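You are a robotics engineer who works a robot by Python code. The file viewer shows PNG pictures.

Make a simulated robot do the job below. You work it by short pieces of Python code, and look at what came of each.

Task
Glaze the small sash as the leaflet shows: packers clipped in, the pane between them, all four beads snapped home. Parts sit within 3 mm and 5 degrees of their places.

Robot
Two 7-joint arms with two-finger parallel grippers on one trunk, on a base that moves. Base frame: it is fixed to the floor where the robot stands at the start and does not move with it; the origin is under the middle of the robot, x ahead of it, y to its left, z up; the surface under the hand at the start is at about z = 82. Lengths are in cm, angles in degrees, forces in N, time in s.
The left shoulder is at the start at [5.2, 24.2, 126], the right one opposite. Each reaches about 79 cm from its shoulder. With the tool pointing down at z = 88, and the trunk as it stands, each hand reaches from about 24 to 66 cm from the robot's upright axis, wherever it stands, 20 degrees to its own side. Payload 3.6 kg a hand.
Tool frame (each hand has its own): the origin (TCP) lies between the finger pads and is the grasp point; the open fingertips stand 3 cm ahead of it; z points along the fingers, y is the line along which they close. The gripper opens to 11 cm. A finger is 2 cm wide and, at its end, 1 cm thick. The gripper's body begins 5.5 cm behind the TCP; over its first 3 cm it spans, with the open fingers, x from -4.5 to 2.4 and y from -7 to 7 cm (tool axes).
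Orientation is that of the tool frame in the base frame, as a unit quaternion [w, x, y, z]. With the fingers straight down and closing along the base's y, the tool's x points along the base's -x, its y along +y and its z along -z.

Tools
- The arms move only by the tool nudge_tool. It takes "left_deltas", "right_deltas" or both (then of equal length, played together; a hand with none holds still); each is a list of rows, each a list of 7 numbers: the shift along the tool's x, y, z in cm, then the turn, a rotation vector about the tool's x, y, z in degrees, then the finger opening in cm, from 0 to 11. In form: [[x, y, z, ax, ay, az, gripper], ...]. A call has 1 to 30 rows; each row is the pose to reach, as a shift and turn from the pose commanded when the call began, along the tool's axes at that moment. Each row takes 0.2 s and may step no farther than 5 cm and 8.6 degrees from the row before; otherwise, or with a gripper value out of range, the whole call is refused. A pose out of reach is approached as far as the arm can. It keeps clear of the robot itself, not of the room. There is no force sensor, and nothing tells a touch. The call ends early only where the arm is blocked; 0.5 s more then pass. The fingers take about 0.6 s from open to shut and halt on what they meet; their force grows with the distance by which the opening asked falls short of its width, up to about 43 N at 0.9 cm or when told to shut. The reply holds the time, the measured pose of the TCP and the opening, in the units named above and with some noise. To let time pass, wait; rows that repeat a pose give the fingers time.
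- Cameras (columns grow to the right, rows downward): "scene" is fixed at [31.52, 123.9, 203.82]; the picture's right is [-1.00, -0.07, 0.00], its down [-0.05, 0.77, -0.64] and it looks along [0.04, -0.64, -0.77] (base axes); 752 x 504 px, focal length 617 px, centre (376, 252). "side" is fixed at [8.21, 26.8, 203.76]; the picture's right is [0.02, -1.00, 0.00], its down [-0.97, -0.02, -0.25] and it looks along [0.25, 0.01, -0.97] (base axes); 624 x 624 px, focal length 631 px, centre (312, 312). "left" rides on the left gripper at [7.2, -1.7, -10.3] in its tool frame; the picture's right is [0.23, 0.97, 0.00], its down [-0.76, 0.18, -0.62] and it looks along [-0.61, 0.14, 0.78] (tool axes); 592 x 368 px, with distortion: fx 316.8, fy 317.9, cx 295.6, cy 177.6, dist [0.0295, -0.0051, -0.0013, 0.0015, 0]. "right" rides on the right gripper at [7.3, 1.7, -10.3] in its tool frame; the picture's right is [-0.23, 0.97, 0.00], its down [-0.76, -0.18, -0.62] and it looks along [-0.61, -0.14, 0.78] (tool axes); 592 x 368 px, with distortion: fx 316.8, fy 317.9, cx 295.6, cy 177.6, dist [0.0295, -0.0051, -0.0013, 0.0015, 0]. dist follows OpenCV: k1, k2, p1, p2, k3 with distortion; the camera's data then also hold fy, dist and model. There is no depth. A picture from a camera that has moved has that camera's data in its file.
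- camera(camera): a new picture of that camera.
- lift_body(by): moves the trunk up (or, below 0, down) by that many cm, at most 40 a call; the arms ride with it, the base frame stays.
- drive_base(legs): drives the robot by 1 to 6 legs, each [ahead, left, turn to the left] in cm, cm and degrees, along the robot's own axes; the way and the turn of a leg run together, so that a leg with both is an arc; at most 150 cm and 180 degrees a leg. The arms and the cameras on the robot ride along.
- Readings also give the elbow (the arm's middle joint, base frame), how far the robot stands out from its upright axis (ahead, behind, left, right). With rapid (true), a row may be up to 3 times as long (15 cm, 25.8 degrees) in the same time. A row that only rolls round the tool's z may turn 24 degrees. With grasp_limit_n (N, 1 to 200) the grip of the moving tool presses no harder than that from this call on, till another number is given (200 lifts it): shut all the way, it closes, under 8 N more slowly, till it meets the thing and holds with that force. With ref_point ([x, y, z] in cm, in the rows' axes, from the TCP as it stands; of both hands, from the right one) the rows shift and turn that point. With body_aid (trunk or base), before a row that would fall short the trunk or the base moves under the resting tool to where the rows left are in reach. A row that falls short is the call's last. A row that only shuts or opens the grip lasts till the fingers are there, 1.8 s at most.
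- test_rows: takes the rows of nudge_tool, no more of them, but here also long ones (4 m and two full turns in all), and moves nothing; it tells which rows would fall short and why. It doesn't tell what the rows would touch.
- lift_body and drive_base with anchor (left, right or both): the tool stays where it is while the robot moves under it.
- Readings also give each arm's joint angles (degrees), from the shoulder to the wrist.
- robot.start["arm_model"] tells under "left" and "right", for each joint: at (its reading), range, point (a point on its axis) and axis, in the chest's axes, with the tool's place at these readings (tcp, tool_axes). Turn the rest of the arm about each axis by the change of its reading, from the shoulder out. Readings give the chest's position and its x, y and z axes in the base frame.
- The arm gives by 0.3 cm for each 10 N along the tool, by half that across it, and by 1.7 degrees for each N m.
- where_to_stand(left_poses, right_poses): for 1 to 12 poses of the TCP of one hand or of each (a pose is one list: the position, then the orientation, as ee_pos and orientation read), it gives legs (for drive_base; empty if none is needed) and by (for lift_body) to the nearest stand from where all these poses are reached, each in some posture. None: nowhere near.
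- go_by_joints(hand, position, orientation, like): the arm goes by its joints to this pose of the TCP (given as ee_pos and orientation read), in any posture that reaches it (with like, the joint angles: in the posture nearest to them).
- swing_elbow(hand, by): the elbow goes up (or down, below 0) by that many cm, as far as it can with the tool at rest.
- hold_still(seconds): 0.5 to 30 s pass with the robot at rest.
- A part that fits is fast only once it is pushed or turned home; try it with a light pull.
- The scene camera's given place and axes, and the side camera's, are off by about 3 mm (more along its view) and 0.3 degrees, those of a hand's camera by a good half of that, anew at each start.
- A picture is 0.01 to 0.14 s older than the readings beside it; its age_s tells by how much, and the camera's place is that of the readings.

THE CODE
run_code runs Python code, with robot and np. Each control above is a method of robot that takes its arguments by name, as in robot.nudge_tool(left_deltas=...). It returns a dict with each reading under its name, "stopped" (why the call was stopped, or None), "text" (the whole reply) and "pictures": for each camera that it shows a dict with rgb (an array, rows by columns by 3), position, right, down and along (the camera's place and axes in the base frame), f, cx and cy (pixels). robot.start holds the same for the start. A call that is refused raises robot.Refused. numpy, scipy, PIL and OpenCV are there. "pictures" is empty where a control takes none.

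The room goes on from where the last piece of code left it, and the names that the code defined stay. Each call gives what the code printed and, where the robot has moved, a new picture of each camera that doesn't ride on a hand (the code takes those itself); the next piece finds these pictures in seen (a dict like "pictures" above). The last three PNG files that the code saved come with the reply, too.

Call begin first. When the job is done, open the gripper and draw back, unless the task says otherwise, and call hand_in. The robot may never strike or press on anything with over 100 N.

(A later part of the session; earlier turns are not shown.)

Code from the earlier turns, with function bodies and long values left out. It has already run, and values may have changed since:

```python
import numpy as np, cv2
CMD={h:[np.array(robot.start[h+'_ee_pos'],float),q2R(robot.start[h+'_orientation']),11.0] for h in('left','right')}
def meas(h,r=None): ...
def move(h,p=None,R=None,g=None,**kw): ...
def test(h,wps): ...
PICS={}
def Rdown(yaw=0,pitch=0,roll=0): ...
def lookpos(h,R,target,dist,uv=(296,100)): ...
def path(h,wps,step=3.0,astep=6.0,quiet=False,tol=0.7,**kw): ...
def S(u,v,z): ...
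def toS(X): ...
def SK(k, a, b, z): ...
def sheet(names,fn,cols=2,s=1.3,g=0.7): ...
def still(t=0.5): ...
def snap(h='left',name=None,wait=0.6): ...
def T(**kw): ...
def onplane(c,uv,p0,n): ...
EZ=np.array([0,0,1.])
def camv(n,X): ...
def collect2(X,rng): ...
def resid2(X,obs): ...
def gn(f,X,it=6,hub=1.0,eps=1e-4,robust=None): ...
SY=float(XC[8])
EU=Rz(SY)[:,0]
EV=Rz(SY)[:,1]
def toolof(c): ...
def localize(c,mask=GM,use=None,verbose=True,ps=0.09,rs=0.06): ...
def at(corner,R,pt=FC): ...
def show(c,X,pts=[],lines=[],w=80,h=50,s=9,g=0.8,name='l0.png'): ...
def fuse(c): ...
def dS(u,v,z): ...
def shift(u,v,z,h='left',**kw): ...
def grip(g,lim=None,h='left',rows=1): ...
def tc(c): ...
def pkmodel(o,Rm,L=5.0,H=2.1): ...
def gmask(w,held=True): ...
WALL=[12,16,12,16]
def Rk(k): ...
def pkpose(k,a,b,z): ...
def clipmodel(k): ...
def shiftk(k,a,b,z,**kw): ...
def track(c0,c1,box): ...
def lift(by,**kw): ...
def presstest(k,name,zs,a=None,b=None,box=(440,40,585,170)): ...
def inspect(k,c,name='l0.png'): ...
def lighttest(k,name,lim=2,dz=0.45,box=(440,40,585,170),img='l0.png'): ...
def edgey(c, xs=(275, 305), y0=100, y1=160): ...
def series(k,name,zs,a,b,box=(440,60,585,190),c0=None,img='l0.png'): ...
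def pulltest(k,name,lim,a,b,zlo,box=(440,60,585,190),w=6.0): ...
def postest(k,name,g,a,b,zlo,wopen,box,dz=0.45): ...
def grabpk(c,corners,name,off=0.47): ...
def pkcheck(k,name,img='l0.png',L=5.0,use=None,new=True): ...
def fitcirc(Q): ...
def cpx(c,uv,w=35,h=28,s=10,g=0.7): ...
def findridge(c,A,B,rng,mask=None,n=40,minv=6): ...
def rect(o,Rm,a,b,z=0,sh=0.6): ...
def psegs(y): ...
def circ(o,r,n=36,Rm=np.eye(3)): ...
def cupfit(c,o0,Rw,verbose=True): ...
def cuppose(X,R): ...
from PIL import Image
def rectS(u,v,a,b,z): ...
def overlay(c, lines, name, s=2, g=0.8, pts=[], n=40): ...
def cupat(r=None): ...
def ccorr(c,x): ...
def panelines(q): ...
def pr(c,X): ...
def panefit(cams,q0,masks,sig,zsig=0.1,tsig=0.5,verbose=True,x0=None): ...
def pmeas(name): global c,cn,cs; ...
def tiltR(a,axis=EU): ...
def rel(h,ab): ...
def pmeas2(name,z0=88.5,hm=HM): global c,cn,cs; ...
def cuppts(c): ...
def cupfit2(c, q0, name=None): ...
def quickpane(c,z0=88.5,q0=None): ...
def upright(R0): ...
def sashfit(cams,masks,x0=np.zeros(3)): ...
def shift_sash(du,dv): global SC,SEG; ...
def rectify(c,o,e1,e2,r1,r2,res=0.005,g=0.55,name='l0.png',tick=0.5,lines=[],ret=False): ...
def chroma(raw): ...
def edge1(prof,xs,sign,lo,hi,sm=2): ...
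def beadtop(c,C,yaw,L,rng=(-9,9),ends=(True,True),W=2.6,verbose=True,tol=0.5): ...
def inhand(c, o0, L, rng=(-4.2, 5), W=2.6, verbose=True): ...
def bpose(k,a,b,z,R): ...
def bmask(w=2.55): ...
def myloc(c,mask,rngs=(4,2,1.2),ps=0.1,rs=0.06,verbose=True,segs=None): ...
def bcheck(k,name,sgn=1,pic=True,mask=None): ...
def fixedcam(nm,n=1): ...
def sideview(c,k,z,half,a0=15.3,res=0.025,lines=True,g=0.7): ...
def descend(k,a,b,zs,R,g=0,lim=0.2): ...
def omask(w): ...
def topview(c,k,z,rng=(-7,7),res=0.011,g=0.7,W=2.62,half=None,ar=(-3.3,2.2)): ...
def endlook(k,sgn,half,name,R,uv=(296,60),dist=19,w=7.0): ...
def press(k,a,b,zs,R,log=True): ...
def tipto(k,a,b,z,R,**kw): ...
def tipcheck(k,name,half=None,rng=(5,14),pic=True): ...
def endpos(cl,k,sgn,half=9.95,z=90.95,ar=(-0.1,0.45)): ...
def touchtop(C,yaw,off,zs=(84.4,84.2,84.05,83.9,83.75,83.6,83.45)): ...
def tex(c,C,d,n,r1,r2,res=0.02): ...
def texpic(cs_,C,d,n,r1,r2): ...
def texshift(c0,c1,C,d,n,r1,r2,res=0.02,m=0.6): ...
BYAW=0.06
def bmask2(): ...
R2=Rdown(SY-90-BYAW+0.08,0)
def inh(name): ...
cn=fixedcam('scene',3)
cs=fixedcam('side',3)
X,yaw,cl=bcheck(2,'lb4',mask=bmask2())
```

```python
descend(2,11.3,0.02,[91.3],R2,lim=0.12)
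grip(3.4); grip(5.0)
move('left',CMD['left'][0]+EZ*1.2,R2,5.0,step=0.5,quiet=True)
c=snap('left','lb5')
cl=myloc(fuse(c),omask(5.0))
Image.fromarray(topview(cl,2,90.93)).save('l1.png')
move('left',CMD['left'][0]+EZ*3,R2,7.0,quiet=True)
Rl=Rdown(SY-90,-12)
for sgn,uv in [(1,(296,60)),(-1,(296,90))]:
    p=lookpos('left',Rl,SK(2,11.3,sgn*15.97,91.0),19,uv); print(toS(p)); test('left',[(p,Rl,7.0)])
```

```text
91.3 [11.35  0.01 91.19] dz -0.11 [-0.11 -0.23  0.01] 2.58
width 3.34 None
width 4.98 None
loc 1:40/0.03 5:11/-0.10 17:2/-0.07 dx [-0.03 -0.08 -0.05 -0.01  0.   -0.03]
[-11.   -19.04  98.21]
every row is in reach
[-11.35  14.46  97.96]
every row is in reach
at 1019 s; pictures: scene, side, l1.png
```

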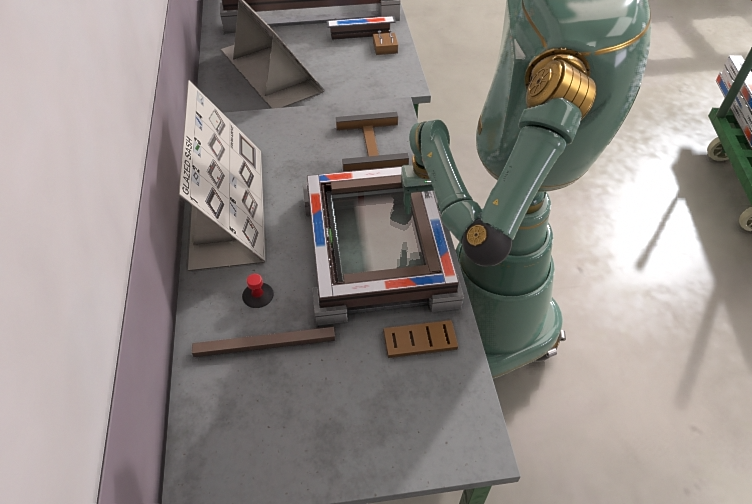

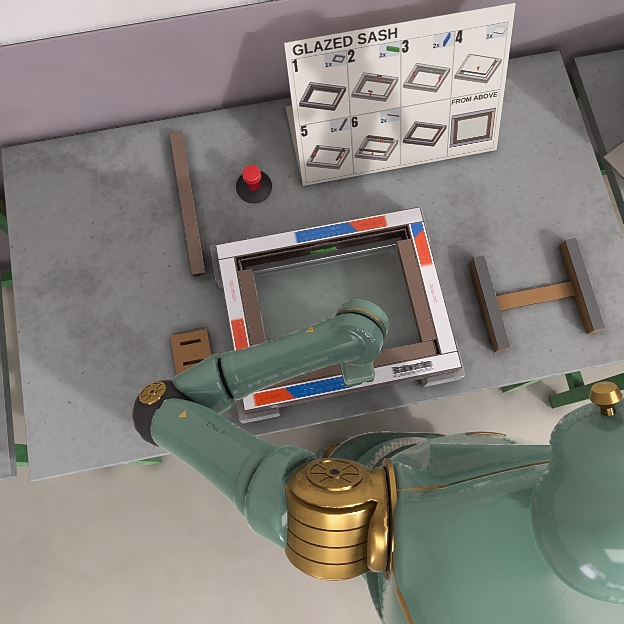

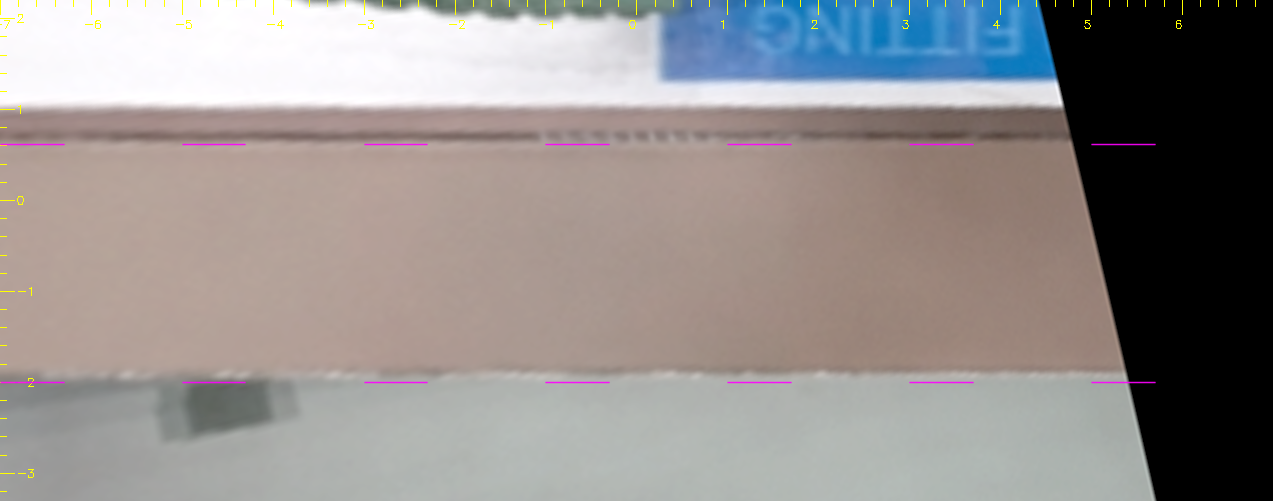

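```python
def endlook(k,sgn,half,name,R,uv=(296,60),dist=19,w=7.0,z=90.93):
    p=lookpos('left',R,SK(k,WALL[k]-0.7,sgn*half,91.0),dist,uv)
    tipz=min((p+R@np.array([x,y,3.1]))[2] for x in(-1,1) for y in(-5,5))
    assert tipz>92.5,tipz
    path('left',[(p,R,w)],step=2,astep=5,quiet=True)
    c=snap('left',name)
    cl=myloc(fuse(c),omask(w))
    ctr=-sgn*half
    return cl,topview(cl,k,z,rng=(ctr-3.5,ctr+3.5),res=0.01,half=half)
c1,i1=endlook(2,1,15.97,'lb6',Rl)
c2,i2=endlook(2,-1,15.97,'lb7',Rl,uv=(296,90))
print(endpos(c1,2,1,half=15.97,ar=(-1.6,0.3)),endpos(c2,2,-1,half=15.97,ar=(-1.6,0.3)))
Image.fromarray(np.hstack([i1,i2])).save('l0.png')
sheet(['lb6','lb7'],'c0.png',cols=2,s=1.3)
```

```text
loc 1:9/0.37 3:98/0.08 5:10/-0.02 7:74/-0.11 11:10/-0.26 dx [-0.03 -0.15 -0.02 -0.   -0.01  0.01]
loc 0:7/0.37 1:33/0.13 2:93/0.10 5:11/-0.22 6:62/-0.14 13:10/-0.17 14:10/0.42 16:7/-1.06 dx [-0.13 -0.07 -0.06 -0.02 -0.05 -0.04]
15.932953793495573 16.01664486029442
at 1027 s; pictures: scene, side, l0.png, c0.png
```

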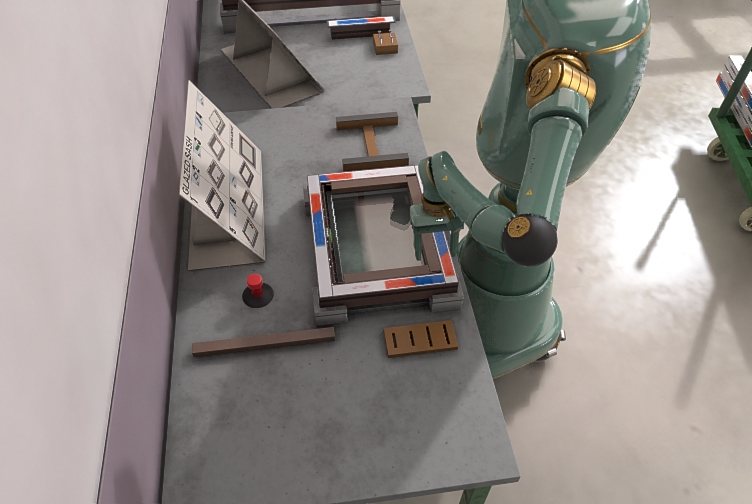

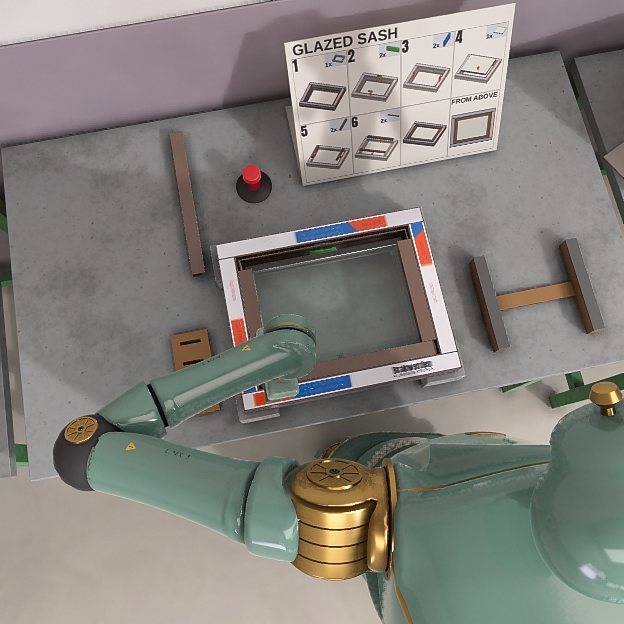

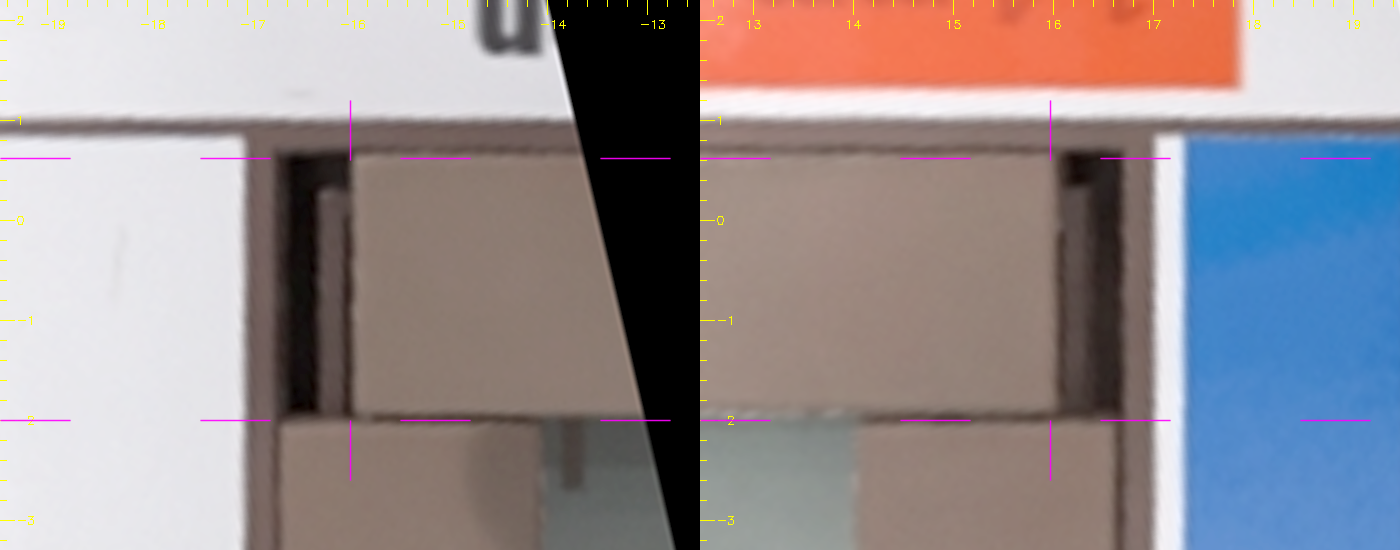

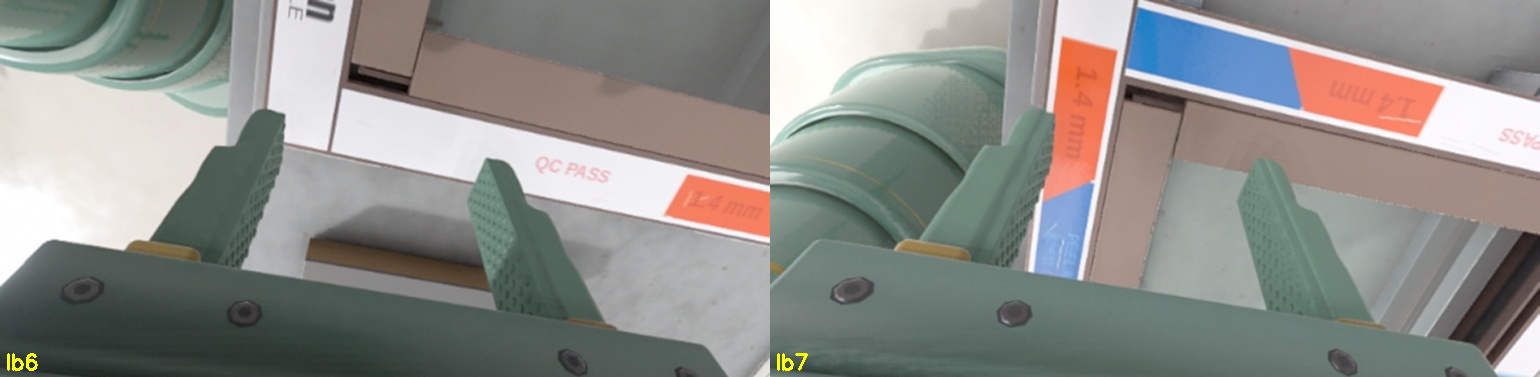

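```python
R2=Rdown(SY-90,0)
path('left',[(SK(2,11.35,0,98),R2,7.0)],step=2,astep=5,quiet=True)
grip(0,200)
for b in [0,10.5,-10.5]:
    print('b',b)
    tipto(2,11.33,b,92.2,R2,step=2)
    zz=press(2,11.33,b,[91.3,90.9,90.5,90.1,89.8,89.5] if b==0 else [91.3,90.7,90.1,89.6],R2)
    still(0.5)
    press(2,11.33,b,[90.7,91.5,92.3],R2,log=False)
tipto(2,11.33,-8,95,R2,step=1.5)
grip(7.0)
c2,i2=endlook(2,-1,15.97,'lb9',Rl,uv=(296,90))
c1,i1=endlook(2,1,15.97,'lb8',Rl)
print(endpos(c1,2,1,half=15.97,ar=(-1.6,0.3)),endpos(c2,2,-1,half=15.97,ar=(-1.6,0.3)))
Image.fromarray(np.hstack([i1,i2])).save('l0.png')
```

```text
width 0.03 None
b 0
cmd 91.30 [11.38 -0.18 91.19] ~0 N None
cmd 90.90 [11.29  0.08 91.01] ~4 N None
cmd 90.50 [11.32  0.08 91.  ] ~17 N None
cmd 90.10 [11.31  0.09 91.  ] ~30 N None
cmd 89.80 [11.31  0.08 91.  ] ~40 N None
cmd 89.50 [11.3   0.09 91.  ] ~50 N None
b 10.5
cmd 91.30 [11.24 10.62 91.16] ~0 N None
cmd 90.70 [11.19 10.57 90.9 ] ~7 N None
cmd 90.10 [11.18 10.56 90.9 ] ~27 N None
cmd 89.60 [11.18 10.56 90.89] ~43 N None
b -10.5
cmd 91.30 [ 11.38 -10.57  91.17] ~0 N None
cmd 90.70 [ 11.49 -10.38  90.89] ~6 N None
cmd 90.10 [ 11.49 -10.37  90.89] ~26 N None
cmd 89.60 [ 11.49 -10.37  90.88] ~43 N None
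width 7.03 None
loc 1:32/0.09 2:93/0.03 5:13/-0.13 6:65/-0.03 13:10/-1.00 14:10/0.05 16:6/-1.11 dx [-0.08 -0.02 -0.02  0.   -0.   -0.05]
loc 1:9/0.39 3:97/0.08 5:10/-0.04 7:73/-0.12 11:10/-0.27 dx [-0.05 -0.13 -0.01  0.   -0.01 -0.02]
15.983614805239432 15.977975242842426
at 1060 s; pictures: scene, side, l0.png
```

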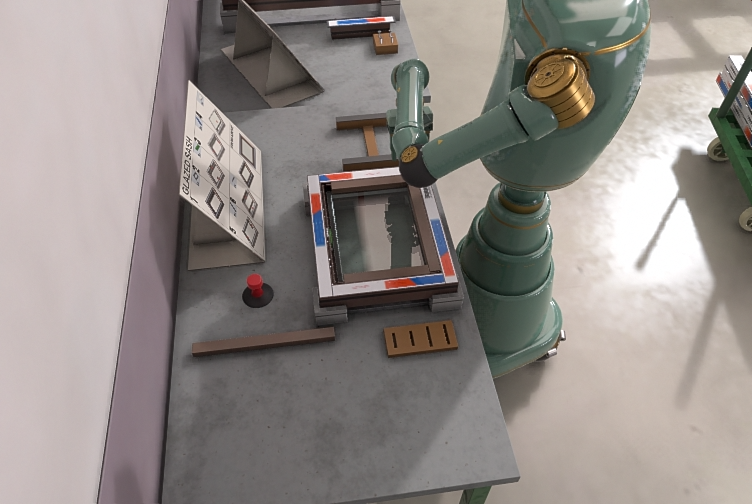

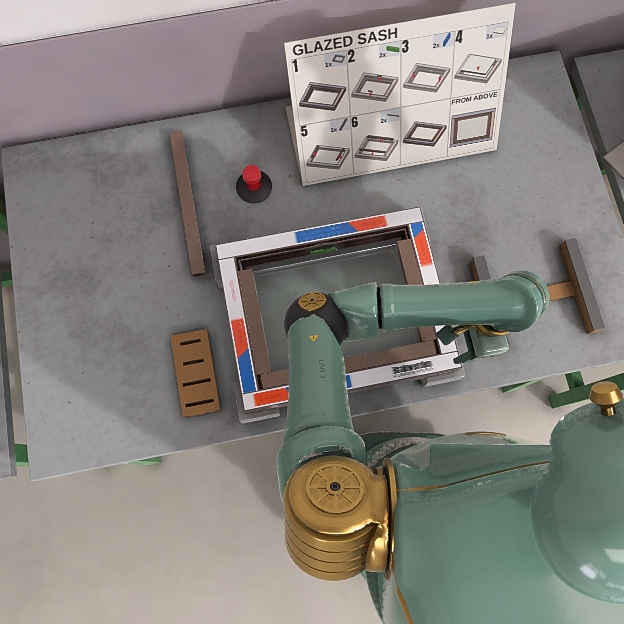

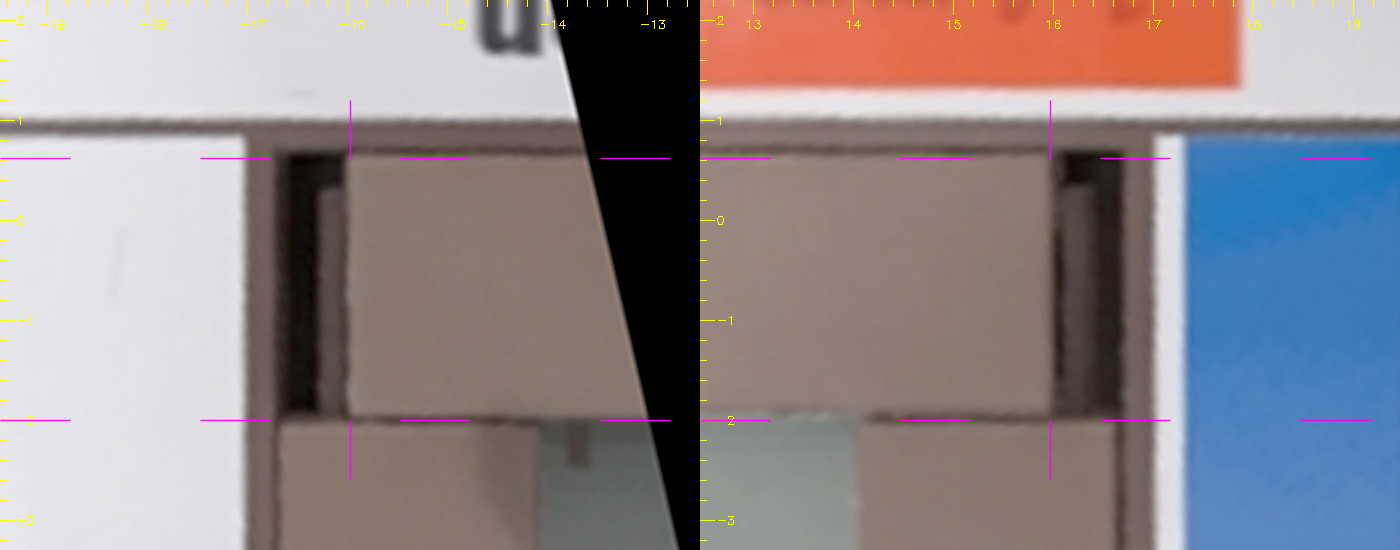

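```python
path('left',[(S(-4,-8,106),Rdown(SY-90,0),5.0),(S(4,12,112),Rdown(SY-45,0),5.0)],step=2.5,astep=6,quiet=True)
path('left',[(S(8,25,120),Rdown(SY,10),5.0)],step=2.5,astep=6)
lift(-7.5); lift(-7.5)
EL1=S(13.4,24.83,84.0)
for pit,s in [(8,10),(10,12)]:
    R=Rdown(SY,pit)
    p=EL1+EU*s+EZ*(-0.2)-R@np.array([0,0,2.0])
    Rs=Rdown(SY+40,pit); HO=R.T@(EL1+EU*15.97-p); ps=S(1,46.5,84)-Rs@HO
    print(pit,s,'low tip',(p+R@np.array([1,0,3.06]))[2],'cam',toS(p+R@np.array([7.2,-1.7,-10.3])),toS(ps)); test('left',[(p+EZ*12-EU*2,R,5.0),(p,R,5.0),(p+EZ*3+EV*10,R,5.0),(ps+EZ*3,Rs,5.0),(ps,Rs,5.0)])
```

```text
left pos [ 40.94  48.27 120.03] err [-0.05 -0.35  0.03] rot err [-0.08  0.06  0.2 ] w 5.04 j [59.9, 81.3, -42.9, 103.9, 123.9, -119.4, 72.6] stop None
None [-36.9, 39.4] [-0.05  0.26 -7.38]
None [-29.4, 46.9] [ 0.11  0.02 -7.68]
8 10 low tip 82.61114274617387 cam [14.56 23.13 94.98] [-3.79 42.48 85.78]
every row is in reach
10 12 low tip 82.58245560414012 cam [16.17 23.13 94.66] [-2.31 43.72 85.77]
every row is in reach
at 1070 s; pictures: scene, side
```

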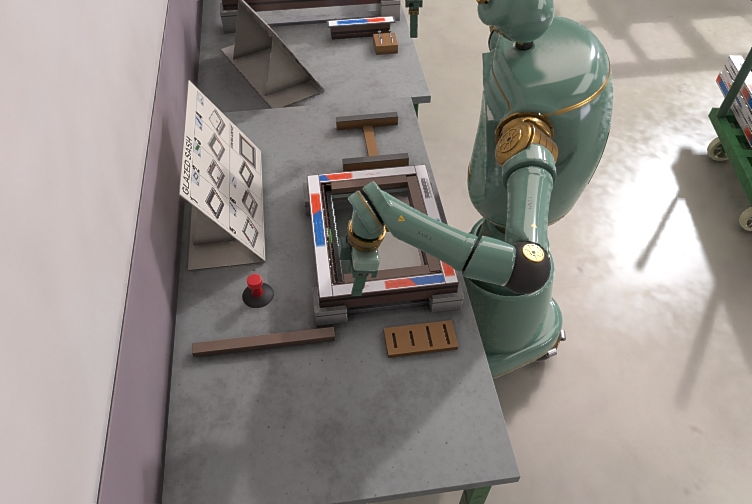

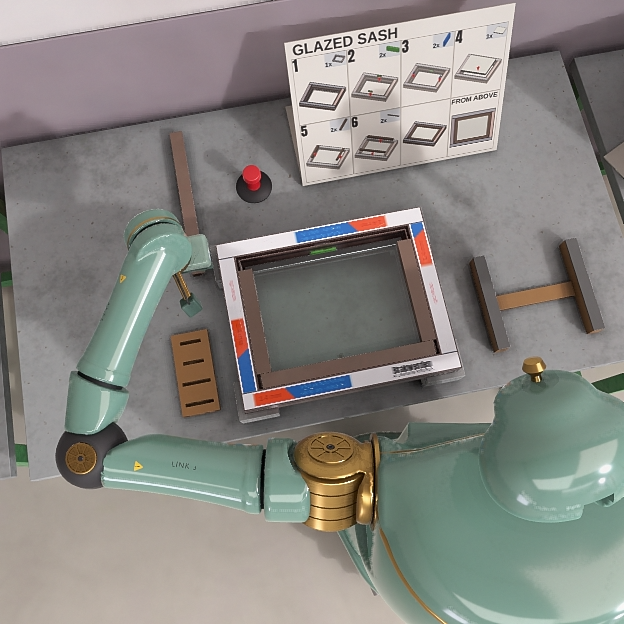

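```python
R=Rdown(SY,10)
pg=EL1+EU*13.5+EZ*(-0.2)-R@np.array([0,0,2.0])
Ys=SY+40; Rs=Rdown(Ys,10); HO=R.T@(EL1+EU*15.97-pg); Cs=S(1,46.5,84); ps=Cs-Rs@HO
test('left',[(pg+EZ*12-EU*2,R,4.8),(pg,R,4.8),(pg+EZ*3+EV*10,R,4.8),(ps+EZ*3,Rs,4.8),(ps,Rs,4.8)])
path('left',[(pg+EZ*12-EU*2,R,4.8),(pg+EZ*4.5,R,4.8)],step=1.8,astep=3)
c=fuse(snap('left','lc0'))
o,_,_=beadtop(c,S(29.4,24.83,84),SY,31.9,rng=(-6,-1),ends=(False,False))
off=(o['lo']+o['hi'])/2; print(off)
Image.fromarray(c['rgb']).save('c0.png')
```

```text
every row is in reach
left pos [59.23 52.51 90.28] err [0.09 0.05 0.01] rot err [ 0.05  0.08 -0.01] w 4.77 j [64.0, 45.6, -31.4, 52.7, 85.1, -107.4, 38.4] stop None
{'lo': -1.354, 'hi': 1.314, 'w': 2.667, 'yaw1': -0.287, 'yaw2': 0.053}
-0.01998140528197645
at 1074 s; pictures: scene, side, c0.png
```

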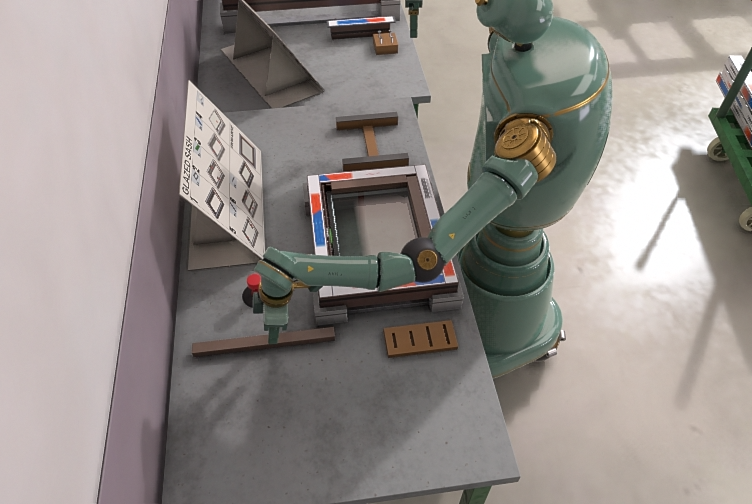

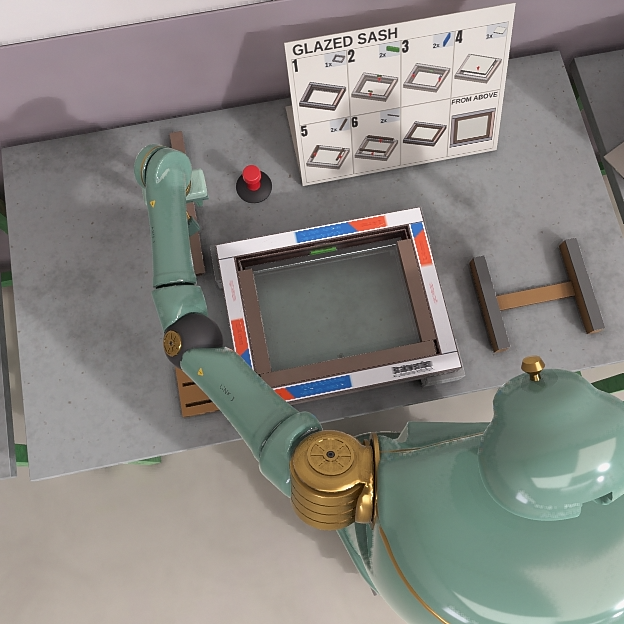

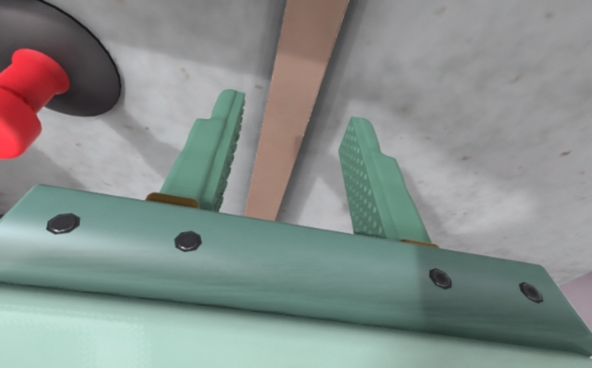

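```python
path('left',[(pg,R,4.8)],step=0.8)
grip(0,200)
path('left',[(pg+EZ*1.5,R,0)],step=0.5,quiet=True)
path('left',[(pg+EZ*5+EV*4-EU*1,R,0),(S(15,42,91),Rdown(SY+10,10),0),(ps+EZ*4,Rs,0)],step=1.5,astep=3)
for dz in [1.0,0.5,0.25,0.1]:
    move('left',ps+EZ*dz,Rs,0,quiet=True,step=0.8); e=meas('left')[0]-CMD['left'][0]; print(dz,e)
grip(3.4); grip(5.0)
path('left',[(ps+EZ*4,Rs,5.0),(ps+EZ*12,Rdown(Ys-20,5),5.0)],step=1.5)
lift(8.0)
```

```text
left pos [59.18 52.45 85.91] err [ 0.04 -0.01  0.14] rot err [ 0.18 -0.02 -0.01] w 4.77 j [61.3, 43.5, -31.8, 48.4, 80.8, -99.2, 33.1] stop None
width 2.56 None
left pos [27.75 66.04 89.68] err [-0.05  0.17 -0.09] rot err [ 0.23 -0.39  0.23] w 2.56 j [12.4, 116.4, -56.9, 97.2, 122.9, -36.3, 46.0] stop None
1.0 [-0.05  0.14  0.02]
0.5 [-0.25  0.06  0.13]
0.25 [-0.19  0.01  0.01]
0.1 [-0.17  0.    0.11]
width 3.46 None
width 5.02 None
left pos [27.86 66.02 97.82] err [0.06 0.15 0.05] rot err [ 0.15 -0.21  0.08] w 5.02 j [25.3, 121.1, -56.3, 94.6, 138.1, -58.9, 23.2] stop None
None [-37.4, 38.9] [-0.23 -0.14  7.9 ]
at 1091 s; pictures: scene, side
```

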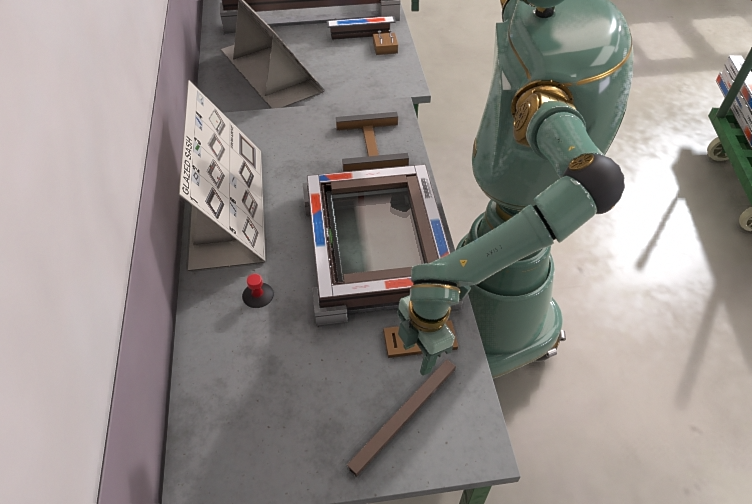

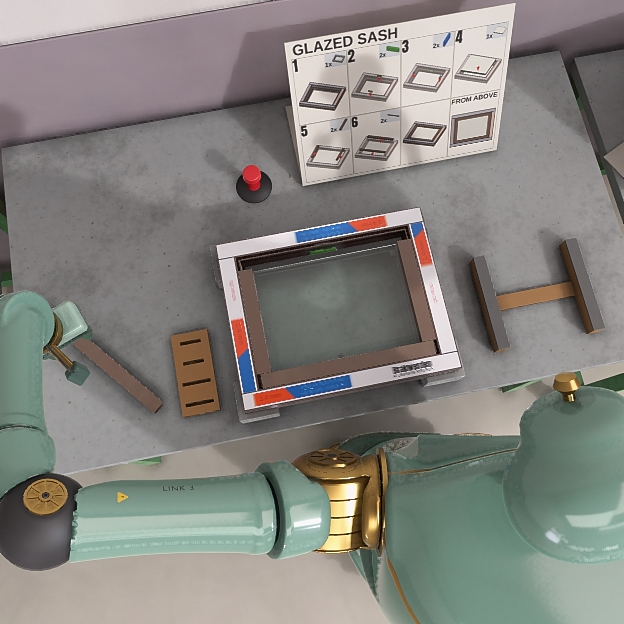

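```python
R=Rdown(Ys-102,0); p=lookpos('left',R,Cs,26,(296,52)); print(toS(p))
path('left',[(p+EZ*3,Rdown(Ys-60,0),11.0),(p,R,11.0)],step=2,astep=6)
c=fuse(snap('left','lc1'))
o5,ds,ns=beadtop(c,Cs,Ys,31.9,rng=(-15,15))
Ysb=Ys+o5['yaw1']; Csb=Cs+ds*(o5['e0']+o5['e1'])/2+ns*(o5['lo']+1.32)
o5,dsb,nsb=beadtop(c,Csb,Ysb,31.9,rng=(-15,15))
rectify(c,Csb,dsb,nsb,(-17.5,17.5),(-3,3),res=0.025,name='l1.png',tick=1,g=0.8)
Image.fromarray(c['rgb']).save('c0.png')
print(toS(Csb),Ysb-SY)
Rg=Rdown(Ysb-180,0)
test('left',[(Csb+EZ*12,Rdown(Ysb-140,0),6.0),(Csb+EZ*8,Rg,4.0),(Csb+EZ*2.5,Rg,4.0)])
```

```text
[ 0.89 46.55 98.51]
left pos [29.28 68.06 98.51] err [-0.11 -0.07 -0.  ] rot err [-0.05 -0.1  -0.27] w 10.97 j [30.8, 98.5, -53.2, 76.4, 127.2, -77.5, -50.4] stop None
{'lo': -1.311, 'hi': 1.708, 'w': 3.019, 'yaw1': -0.042, 'yaw2': -0.102, 'e0': -15.891, 'e1': 15.895}
{'lo': -1.32, 'hi': 1.699, 'w': 3.019, 'yaw1': -0.003, 'yaw2': -0.061, 'e0': -15.892, 'e1': 15.894}
[ 1.   46.51 84.  ] 39.957993732496384
every row is in reach
at 1095 s; pictures: scene, side, l1.png, c0.png
```

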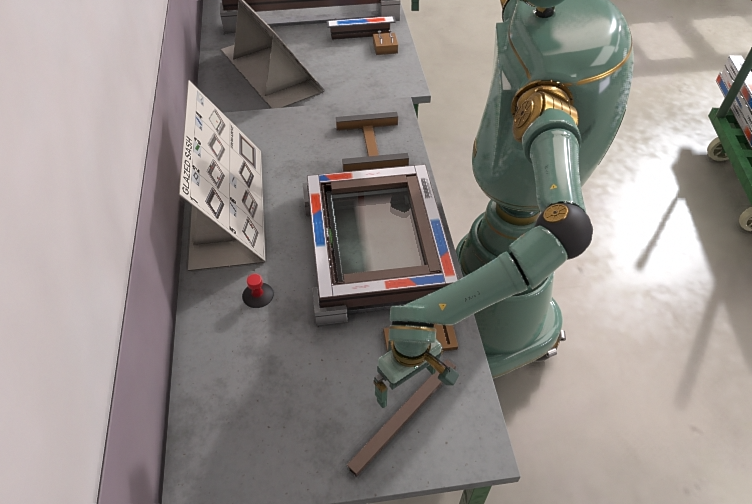

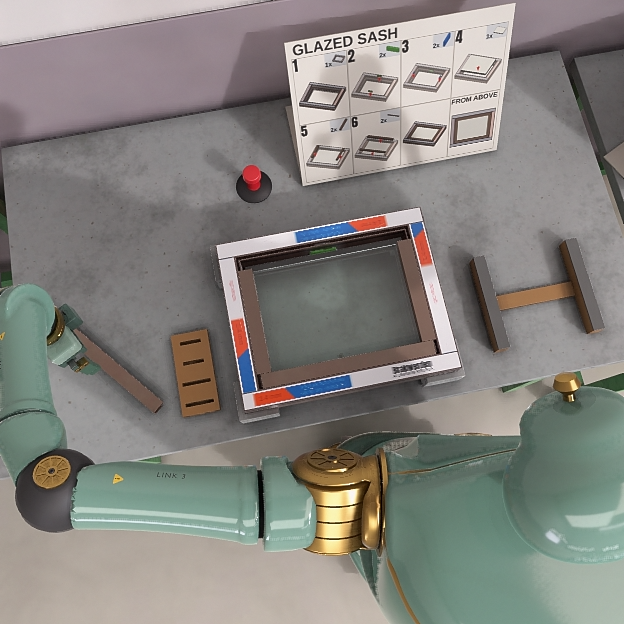

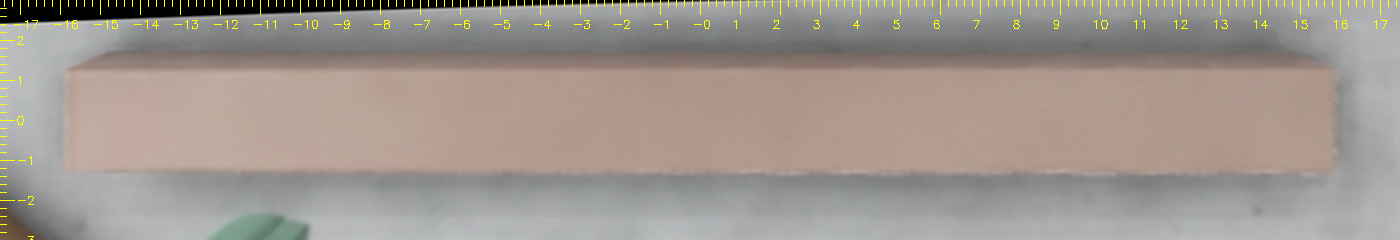

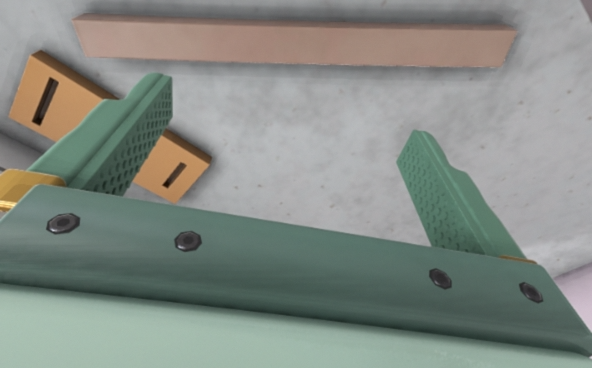

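```python
Yg=Ysb-180
path('left',[(Csb+EZ*12,Rdown(Ysb-140,0),6.0),(Csb+EZ*8,Rg,4.0)],step=2,astep=6)
grip(0,200)
zt=touchtop(Csb,Yg,-0.35)
grip(4.6)
move('left',Csb*[1,1,0]+EZ*88.0,Rg,4.6,quiet=True)
move('left',Csb*[1,1,0]+EZ*(zt-0.34),Rg,4.6,step=0.5)
c=snap('left','lc2')
cw,C_=inhand(c,np.array([0,0,2.78]),19.8)
beadtop(cw,C_,0,19.8,rng=(-4.2,-1.7),ends=(False,False)); beadtop(cw,C_,0,19.8,rng=(-4.2,5),ends=(False,False))
Image.fromarray(texpic([fuse(PICS['lc1']),fuse(PICS['lc2'])],Csb,dsb,nsb,(-9,9),(-9,-2.2))).save('l0.png')
Image.fromarray(c['rgb']).save('c0.png')
```

```text
left pos [29.48 67.93 91.82] err [-0.03 -0.18 -0.18] rot err [-0.21 -0.36 -0.22] w 3.95 j [30.9, 91.2, -58.4, 71.0, 122.6, -70.0, -132.0] stop None
width 0.0 None
84.4 84.31 [-0.13  0.09 -0.09]
84.2 84.2 [ 0.   -0.06  0.  ]
84.05 84.12 [ 0.08 -0.    0.07]
83.9 83.96 [ 0.08 -0.06  0.06]
83.75 83.95 [ 0.08 -0.01  0.2 ]
83.6 83.95 [ 0.09 -0.01  0.35]
83.45 83.95 [ 0.1  -0.02  0.5 ]
{'lo': -1.482, 'hi': 1.148, 'w': 2.629, 'yaw1': 0.172, 'yaw2': 0.071}
width 4.6 None
left pos [29.64 68.1  86.55] err [ 0.13 -0.01 -0.12] rot err [-0.21 -0.1  -0.07] w 4.6 j [28.9, 83.9, -58.9, 63.3, 120.1, -66.0, -136.0] stop None
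{'lo': -1.468, 'hi': 1.201, 'w': 2.669, 'yaw1': -0.088, 'yaw2': 0.452}
{'lo': -1.475, 'hi': 1.195, 'w': 2.67, 'yaw1': -0.21, 'yaw2': 0.318}
at 1108 s; pictures: scene, side, l0.png, c0.png
```

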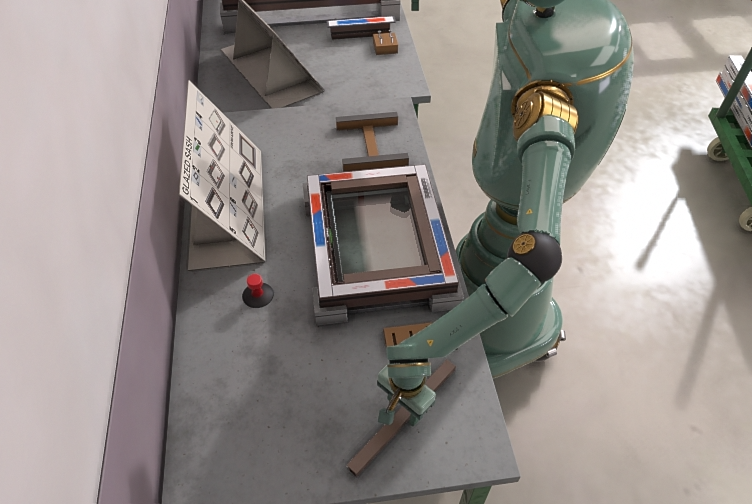

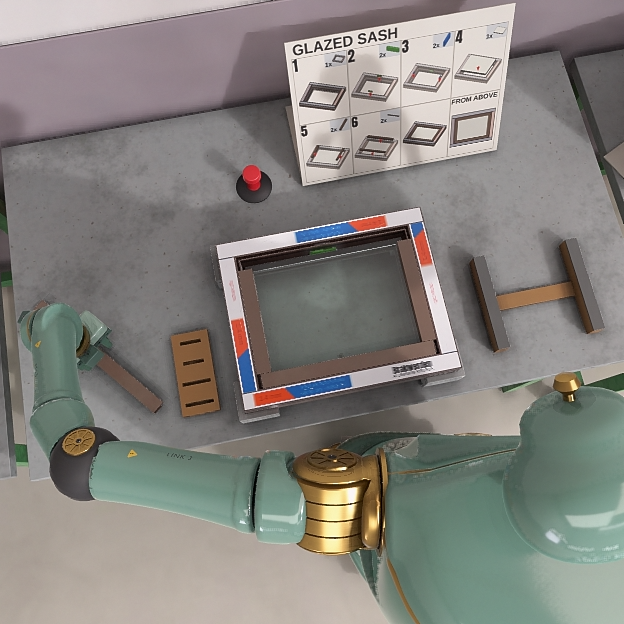

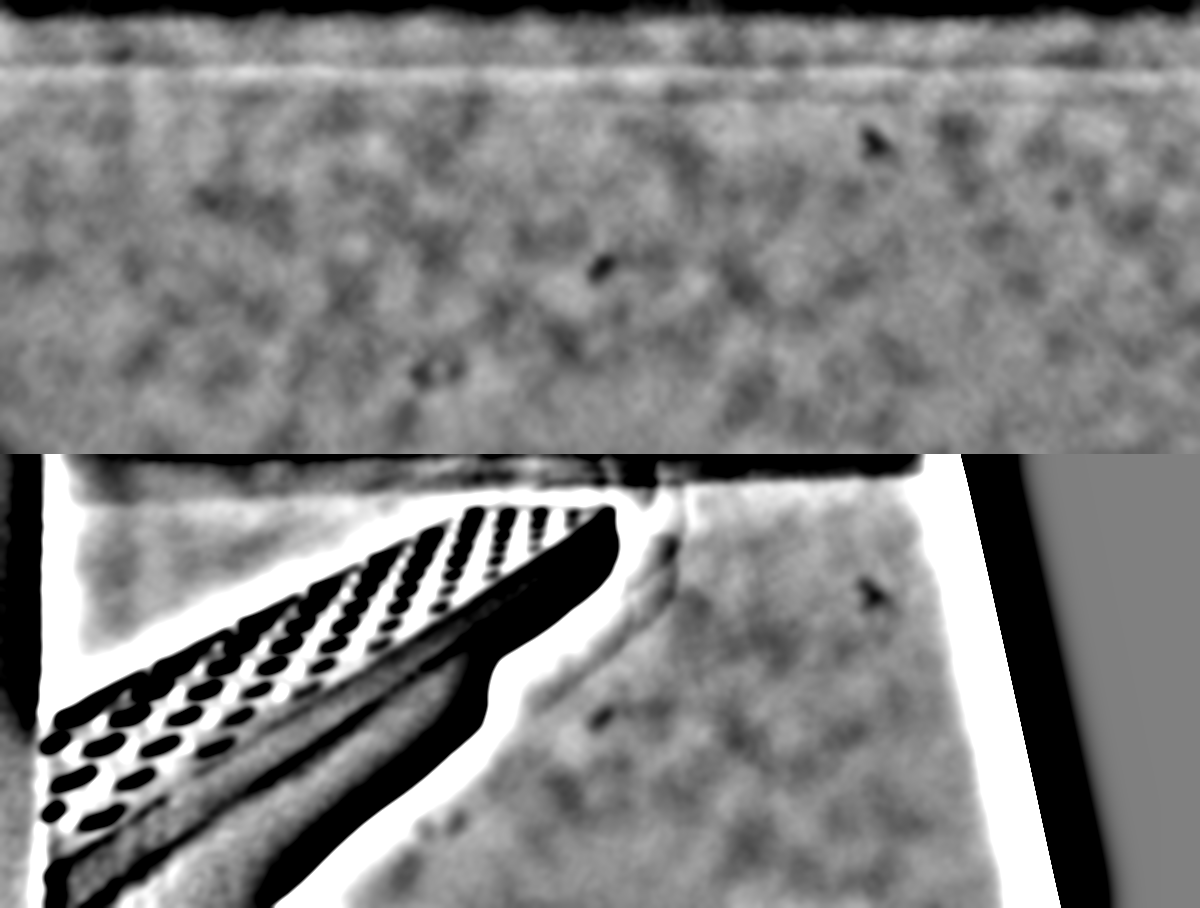

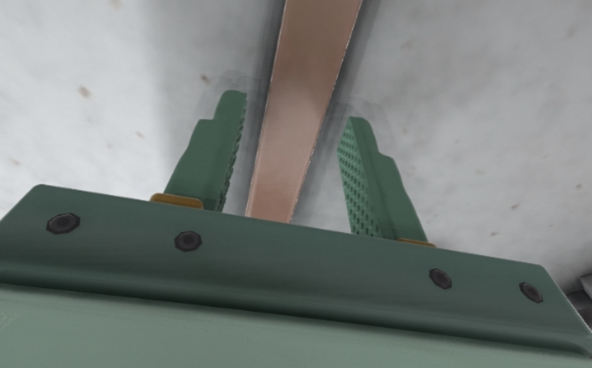

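```python
move('left',CMD['left'][0]+EZ*0.12+Rg[:,1]*(-0.1),Rg,4.6)
grip(0,35)
c=snap('left','lc3'); cf=fuse(c); c0=fuse(PICS['lc1'])
sh=[]
for r1,r2 in [((-1.0,1.5),(-9,-6)),((1.5,4.3),(-9,-6)),((2.0,4.5),(-6,-3.6))]:
    s_=texshift(c0,cf,Csb,dsb,nsb,r1,r2); print(r1,s_); sh.append(s_[0])
pt,Rt=toolof(cf)[:2]
bo=Rt.T@(Csb+np.mean(sh,0)[0]*dsb-pt); print('bead centre in tool',bo)
inh('lc3')
move('left',CMD['left'][0]+EZ*1.0,Rg,0,step=0.4,quiet=True)
c=snap('left','lc4'); inh('lc4')
```

```text
left pos [29.69 68.01 86.8 ] err [ 0.26 -0.16  0.01] rot err [-0.15 -0.2  -0.22] w 4.6 j [29.0, 84.2, -58.9, 63.5, 120.1, -66.2, -135.8] stop None
width 2.56 None
(-1.0, 1.5) (array([-0.12,  0.04]), 0.98)
(1.5, 4.3) (array([-0.14,  0.02]), 0.96)
(2.0, 4.5) (array([-0.16,  0.06]), 0.75)
bead centre in tool [-0.09 -0.11  2.84]
   in hand: lo -1.352 hi 1.275 yaw2 0.33
   in hand: lo -1.346 hi 1.272 yaw2 0.37
at 1112 s; pictures: scene, side
```

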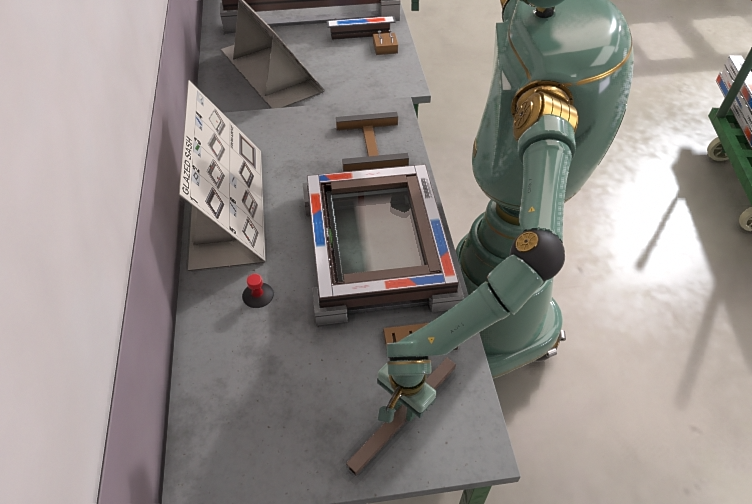

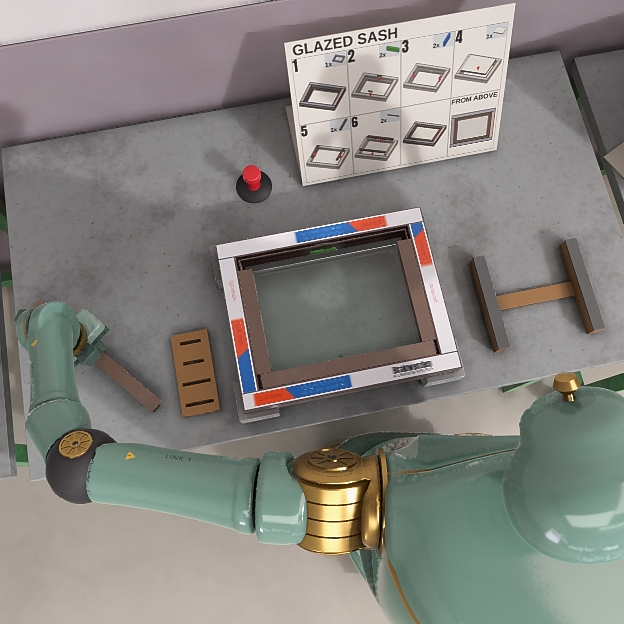

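```python
BO=np.array([-0.07,-0.03,2.8]); BYAW=0.15
move('left',CMD['left'][0]*[1,1,0]+EZ*100.5,Rg,0,step=1.2)
R0=Rdown(SY-90-BYAW,0)
wps=[(S(3,25,100.5),Rdown(SY-110,0),0),(S(7,6,99.5),R0,0),(bpose(0,11.3,0,96,R0),R0,0),(bpose(0,11.35,0,94.2,R0),R0,0)]
test('left',wps+[(bpose(0,11.3,0,89.3,R0),R0,0)])
path('left',wps[:2],step=1.5,astep=3)
path('left',wps[2:],step=1.0,astep=3)
X,yaw,cl=bcheck(0,'ld0'); inh('ld0')
Image.fromarray(cl['rgb']).save('c0.png')
cn=fixedcam('scene',3); cs=fixedcam('side',3)
Image.fromarray(np.vstack([sideview(cn,0,X[2],15.97,a0=X[0],res=0.027),sideview(cs,0,X[2],15.97,a0=X[0],res=0.027)])).save('l1.png')
```

```text
left pos [ 29.5   68.28 100.63] err [0.07 0.11 0.13] rot err [-0.15 -0.2  -0.22] w 2.56 j [32.6, 99.7, -52.0, 76.8, 128.3, -81.4, -126.9] stop None
every row is in reach
left pos [44.09 29.67 99.53] err [-0.03 -0.19  0.03] rot err [-0.07 -0.09 -0.3 ] w 2.56 j [56.1, 54.1, -53.3, 108.2, 113.3, -123.7, 10.3] stop None
left pos [49.57 24.87 97.34] err [-0.11 -0.14  0.34] rot err [-0.23 -0.11 -0.3 ] w 2.56 j [59.1, 40.0, -55.1, 93.7, 107.2, -124.9, 8.6] stop None
loc 4:21/-0.02 8:6/-0.02 dx [-0.03 -0.02 -0.01 -0.    0.    0.01]
bead a,b,z [11.24 -0.17 94.54] yaw -0.43 slope -0.09 cmd [11.35  0.   94.2 ] read [11.24 -0.12 94.57] w 2.56
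code135:8: RuntimeWarning: invalid value encountered in scalar divide
  return (xs[max(i-3*sm,0):i+3*sm+1]*w).sum()/w.sum(), g[i]
Traceback (most recent call last):
  File "code193", line 8, in <module>
    X,yaw,cl=bcheck(0,'ld0'); inh('ld0')
                              ~~~^^^^^^^
  File "code182", line 4, in inh
    b=beadtop(cw,C_,0,19.8,rng=(-4.2,5),ends=(False,False),tol=0.2,verbose=False)[0]
      ~~~~~~~^^^^^^^^^^^^^^^^^^^^^^^^^^^^^^^^^^^^^^^^^^^^^^^^^^^^^^^^^^^^^^^^^^^^
  File "code135", line 23, in beadtop
    l1=lf(E[:,0],E[:,1]); l2=lf(E[:,0],E[:,2])
                             ~~^^^^^^^^^^^^^^^
  File "code135", line 22, in lf
    return least_squares(lambda q:q[0]+q[1]*x-y,[np.median(y),0],loss='cauchy',f_scale=0.015).x
           ~~~~~~~~~~~~~^^^^^^^^^^^^^^^^^^^^^^^^^^^^^^^^^^^^^^^^^^^^^^^^^^^^^^^^^^^^^^^^^^^^^
ValueError: Initial guess is outside of provided bounds
at 1123 s; pictures: scene, side, l0.png
```

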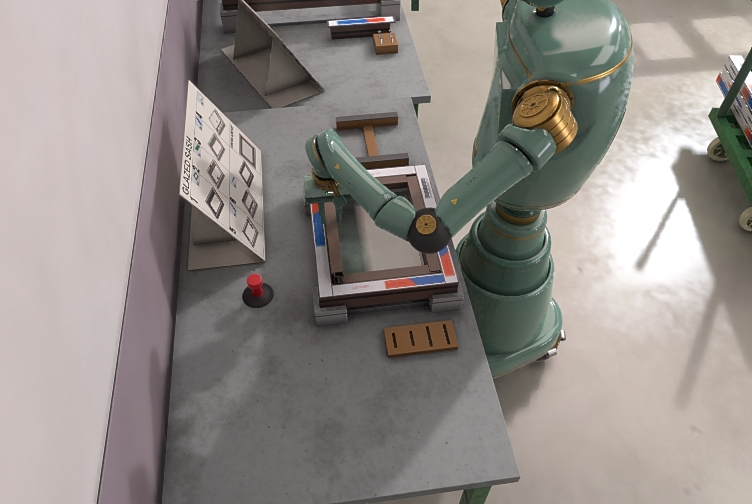

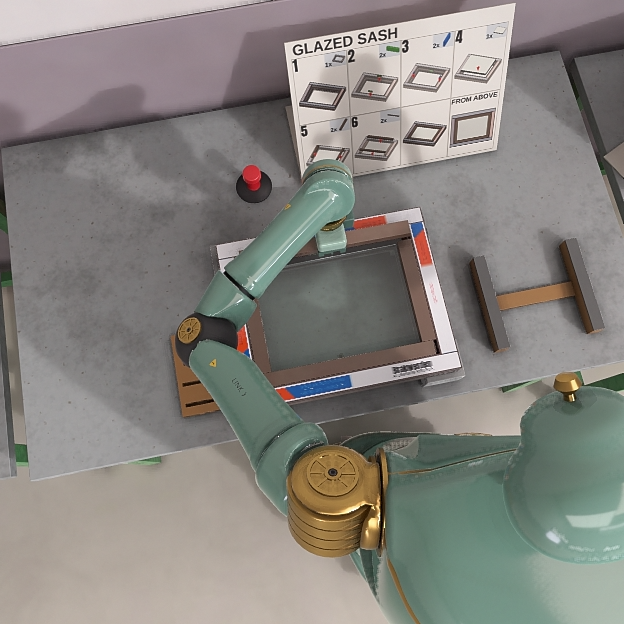

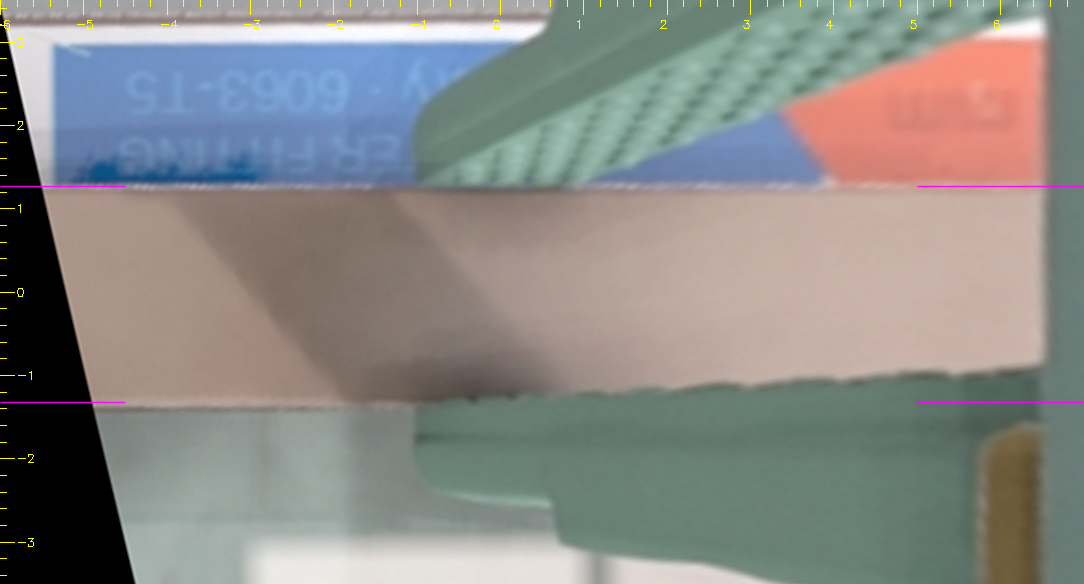

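```python
R0=Rdown(SY-90-BYAW+0.33,0)
descend(0,11.52,0.13,[93.6,93.1],R0,lim=0.6)
X,yaw,cl=bcheck(0,'ld1')
cn=fixedcam('scene',3); cs=fixedcam('side',3)
def sideview(c,k,z,half,a0=15.3,res=0.025,lines=True,g=0.7):
    e1=SK(k,0,1,0)-SK(k,0,0,0); e2=SK(k,1,0,0)-SK(k,0,0,0)
    ln=[((s*half,-2),(s*half,-1.3)) for s in(-1,1)]+[((s*half,1.3),(s*half,2)) for s in(-1,1)]+[((x,s*1.3),(x+0.6,s*1.3)) for s in(-1,1) for x in np.arange(-half,half,3)]
    return rectify(c,SK(k,a0,0,z),-e1,e2,(-half-3,half+3),(-3,3),res=res,tick=1,g=g,ret=True,lines=ln)[0]
Image.fromarray(np.vstack([sideview(cn,0,X[2],15.97,a0=X[0],res=0.027),sideview(cs,0,X[2],15.97,a0=X[0],res=0.027)])).save('l1.png')
```

```text
93.6 [11.35  0.02 93.79] dz 0.19 [-0.09 -0.07  0.01] 2.56
93.1 [11.47  0.02 93.34] dz 0.24 [-0.09 -0.07  0.01] 2.56
loc 4:19/-0.00 8:9/-0.03 dx [-0.04 -0.07 -0.01 -0.    0.01 -0.01]
bead a,b,z [11.47  0.05 93.3 ] yaw 0.23 slope -0.12 cmd [11.52  0.13 93.1 ] read [11.46  0.03 93.34] w 2.56
at 1125 s; pictures: scene, side, l0.png, l1.png
```

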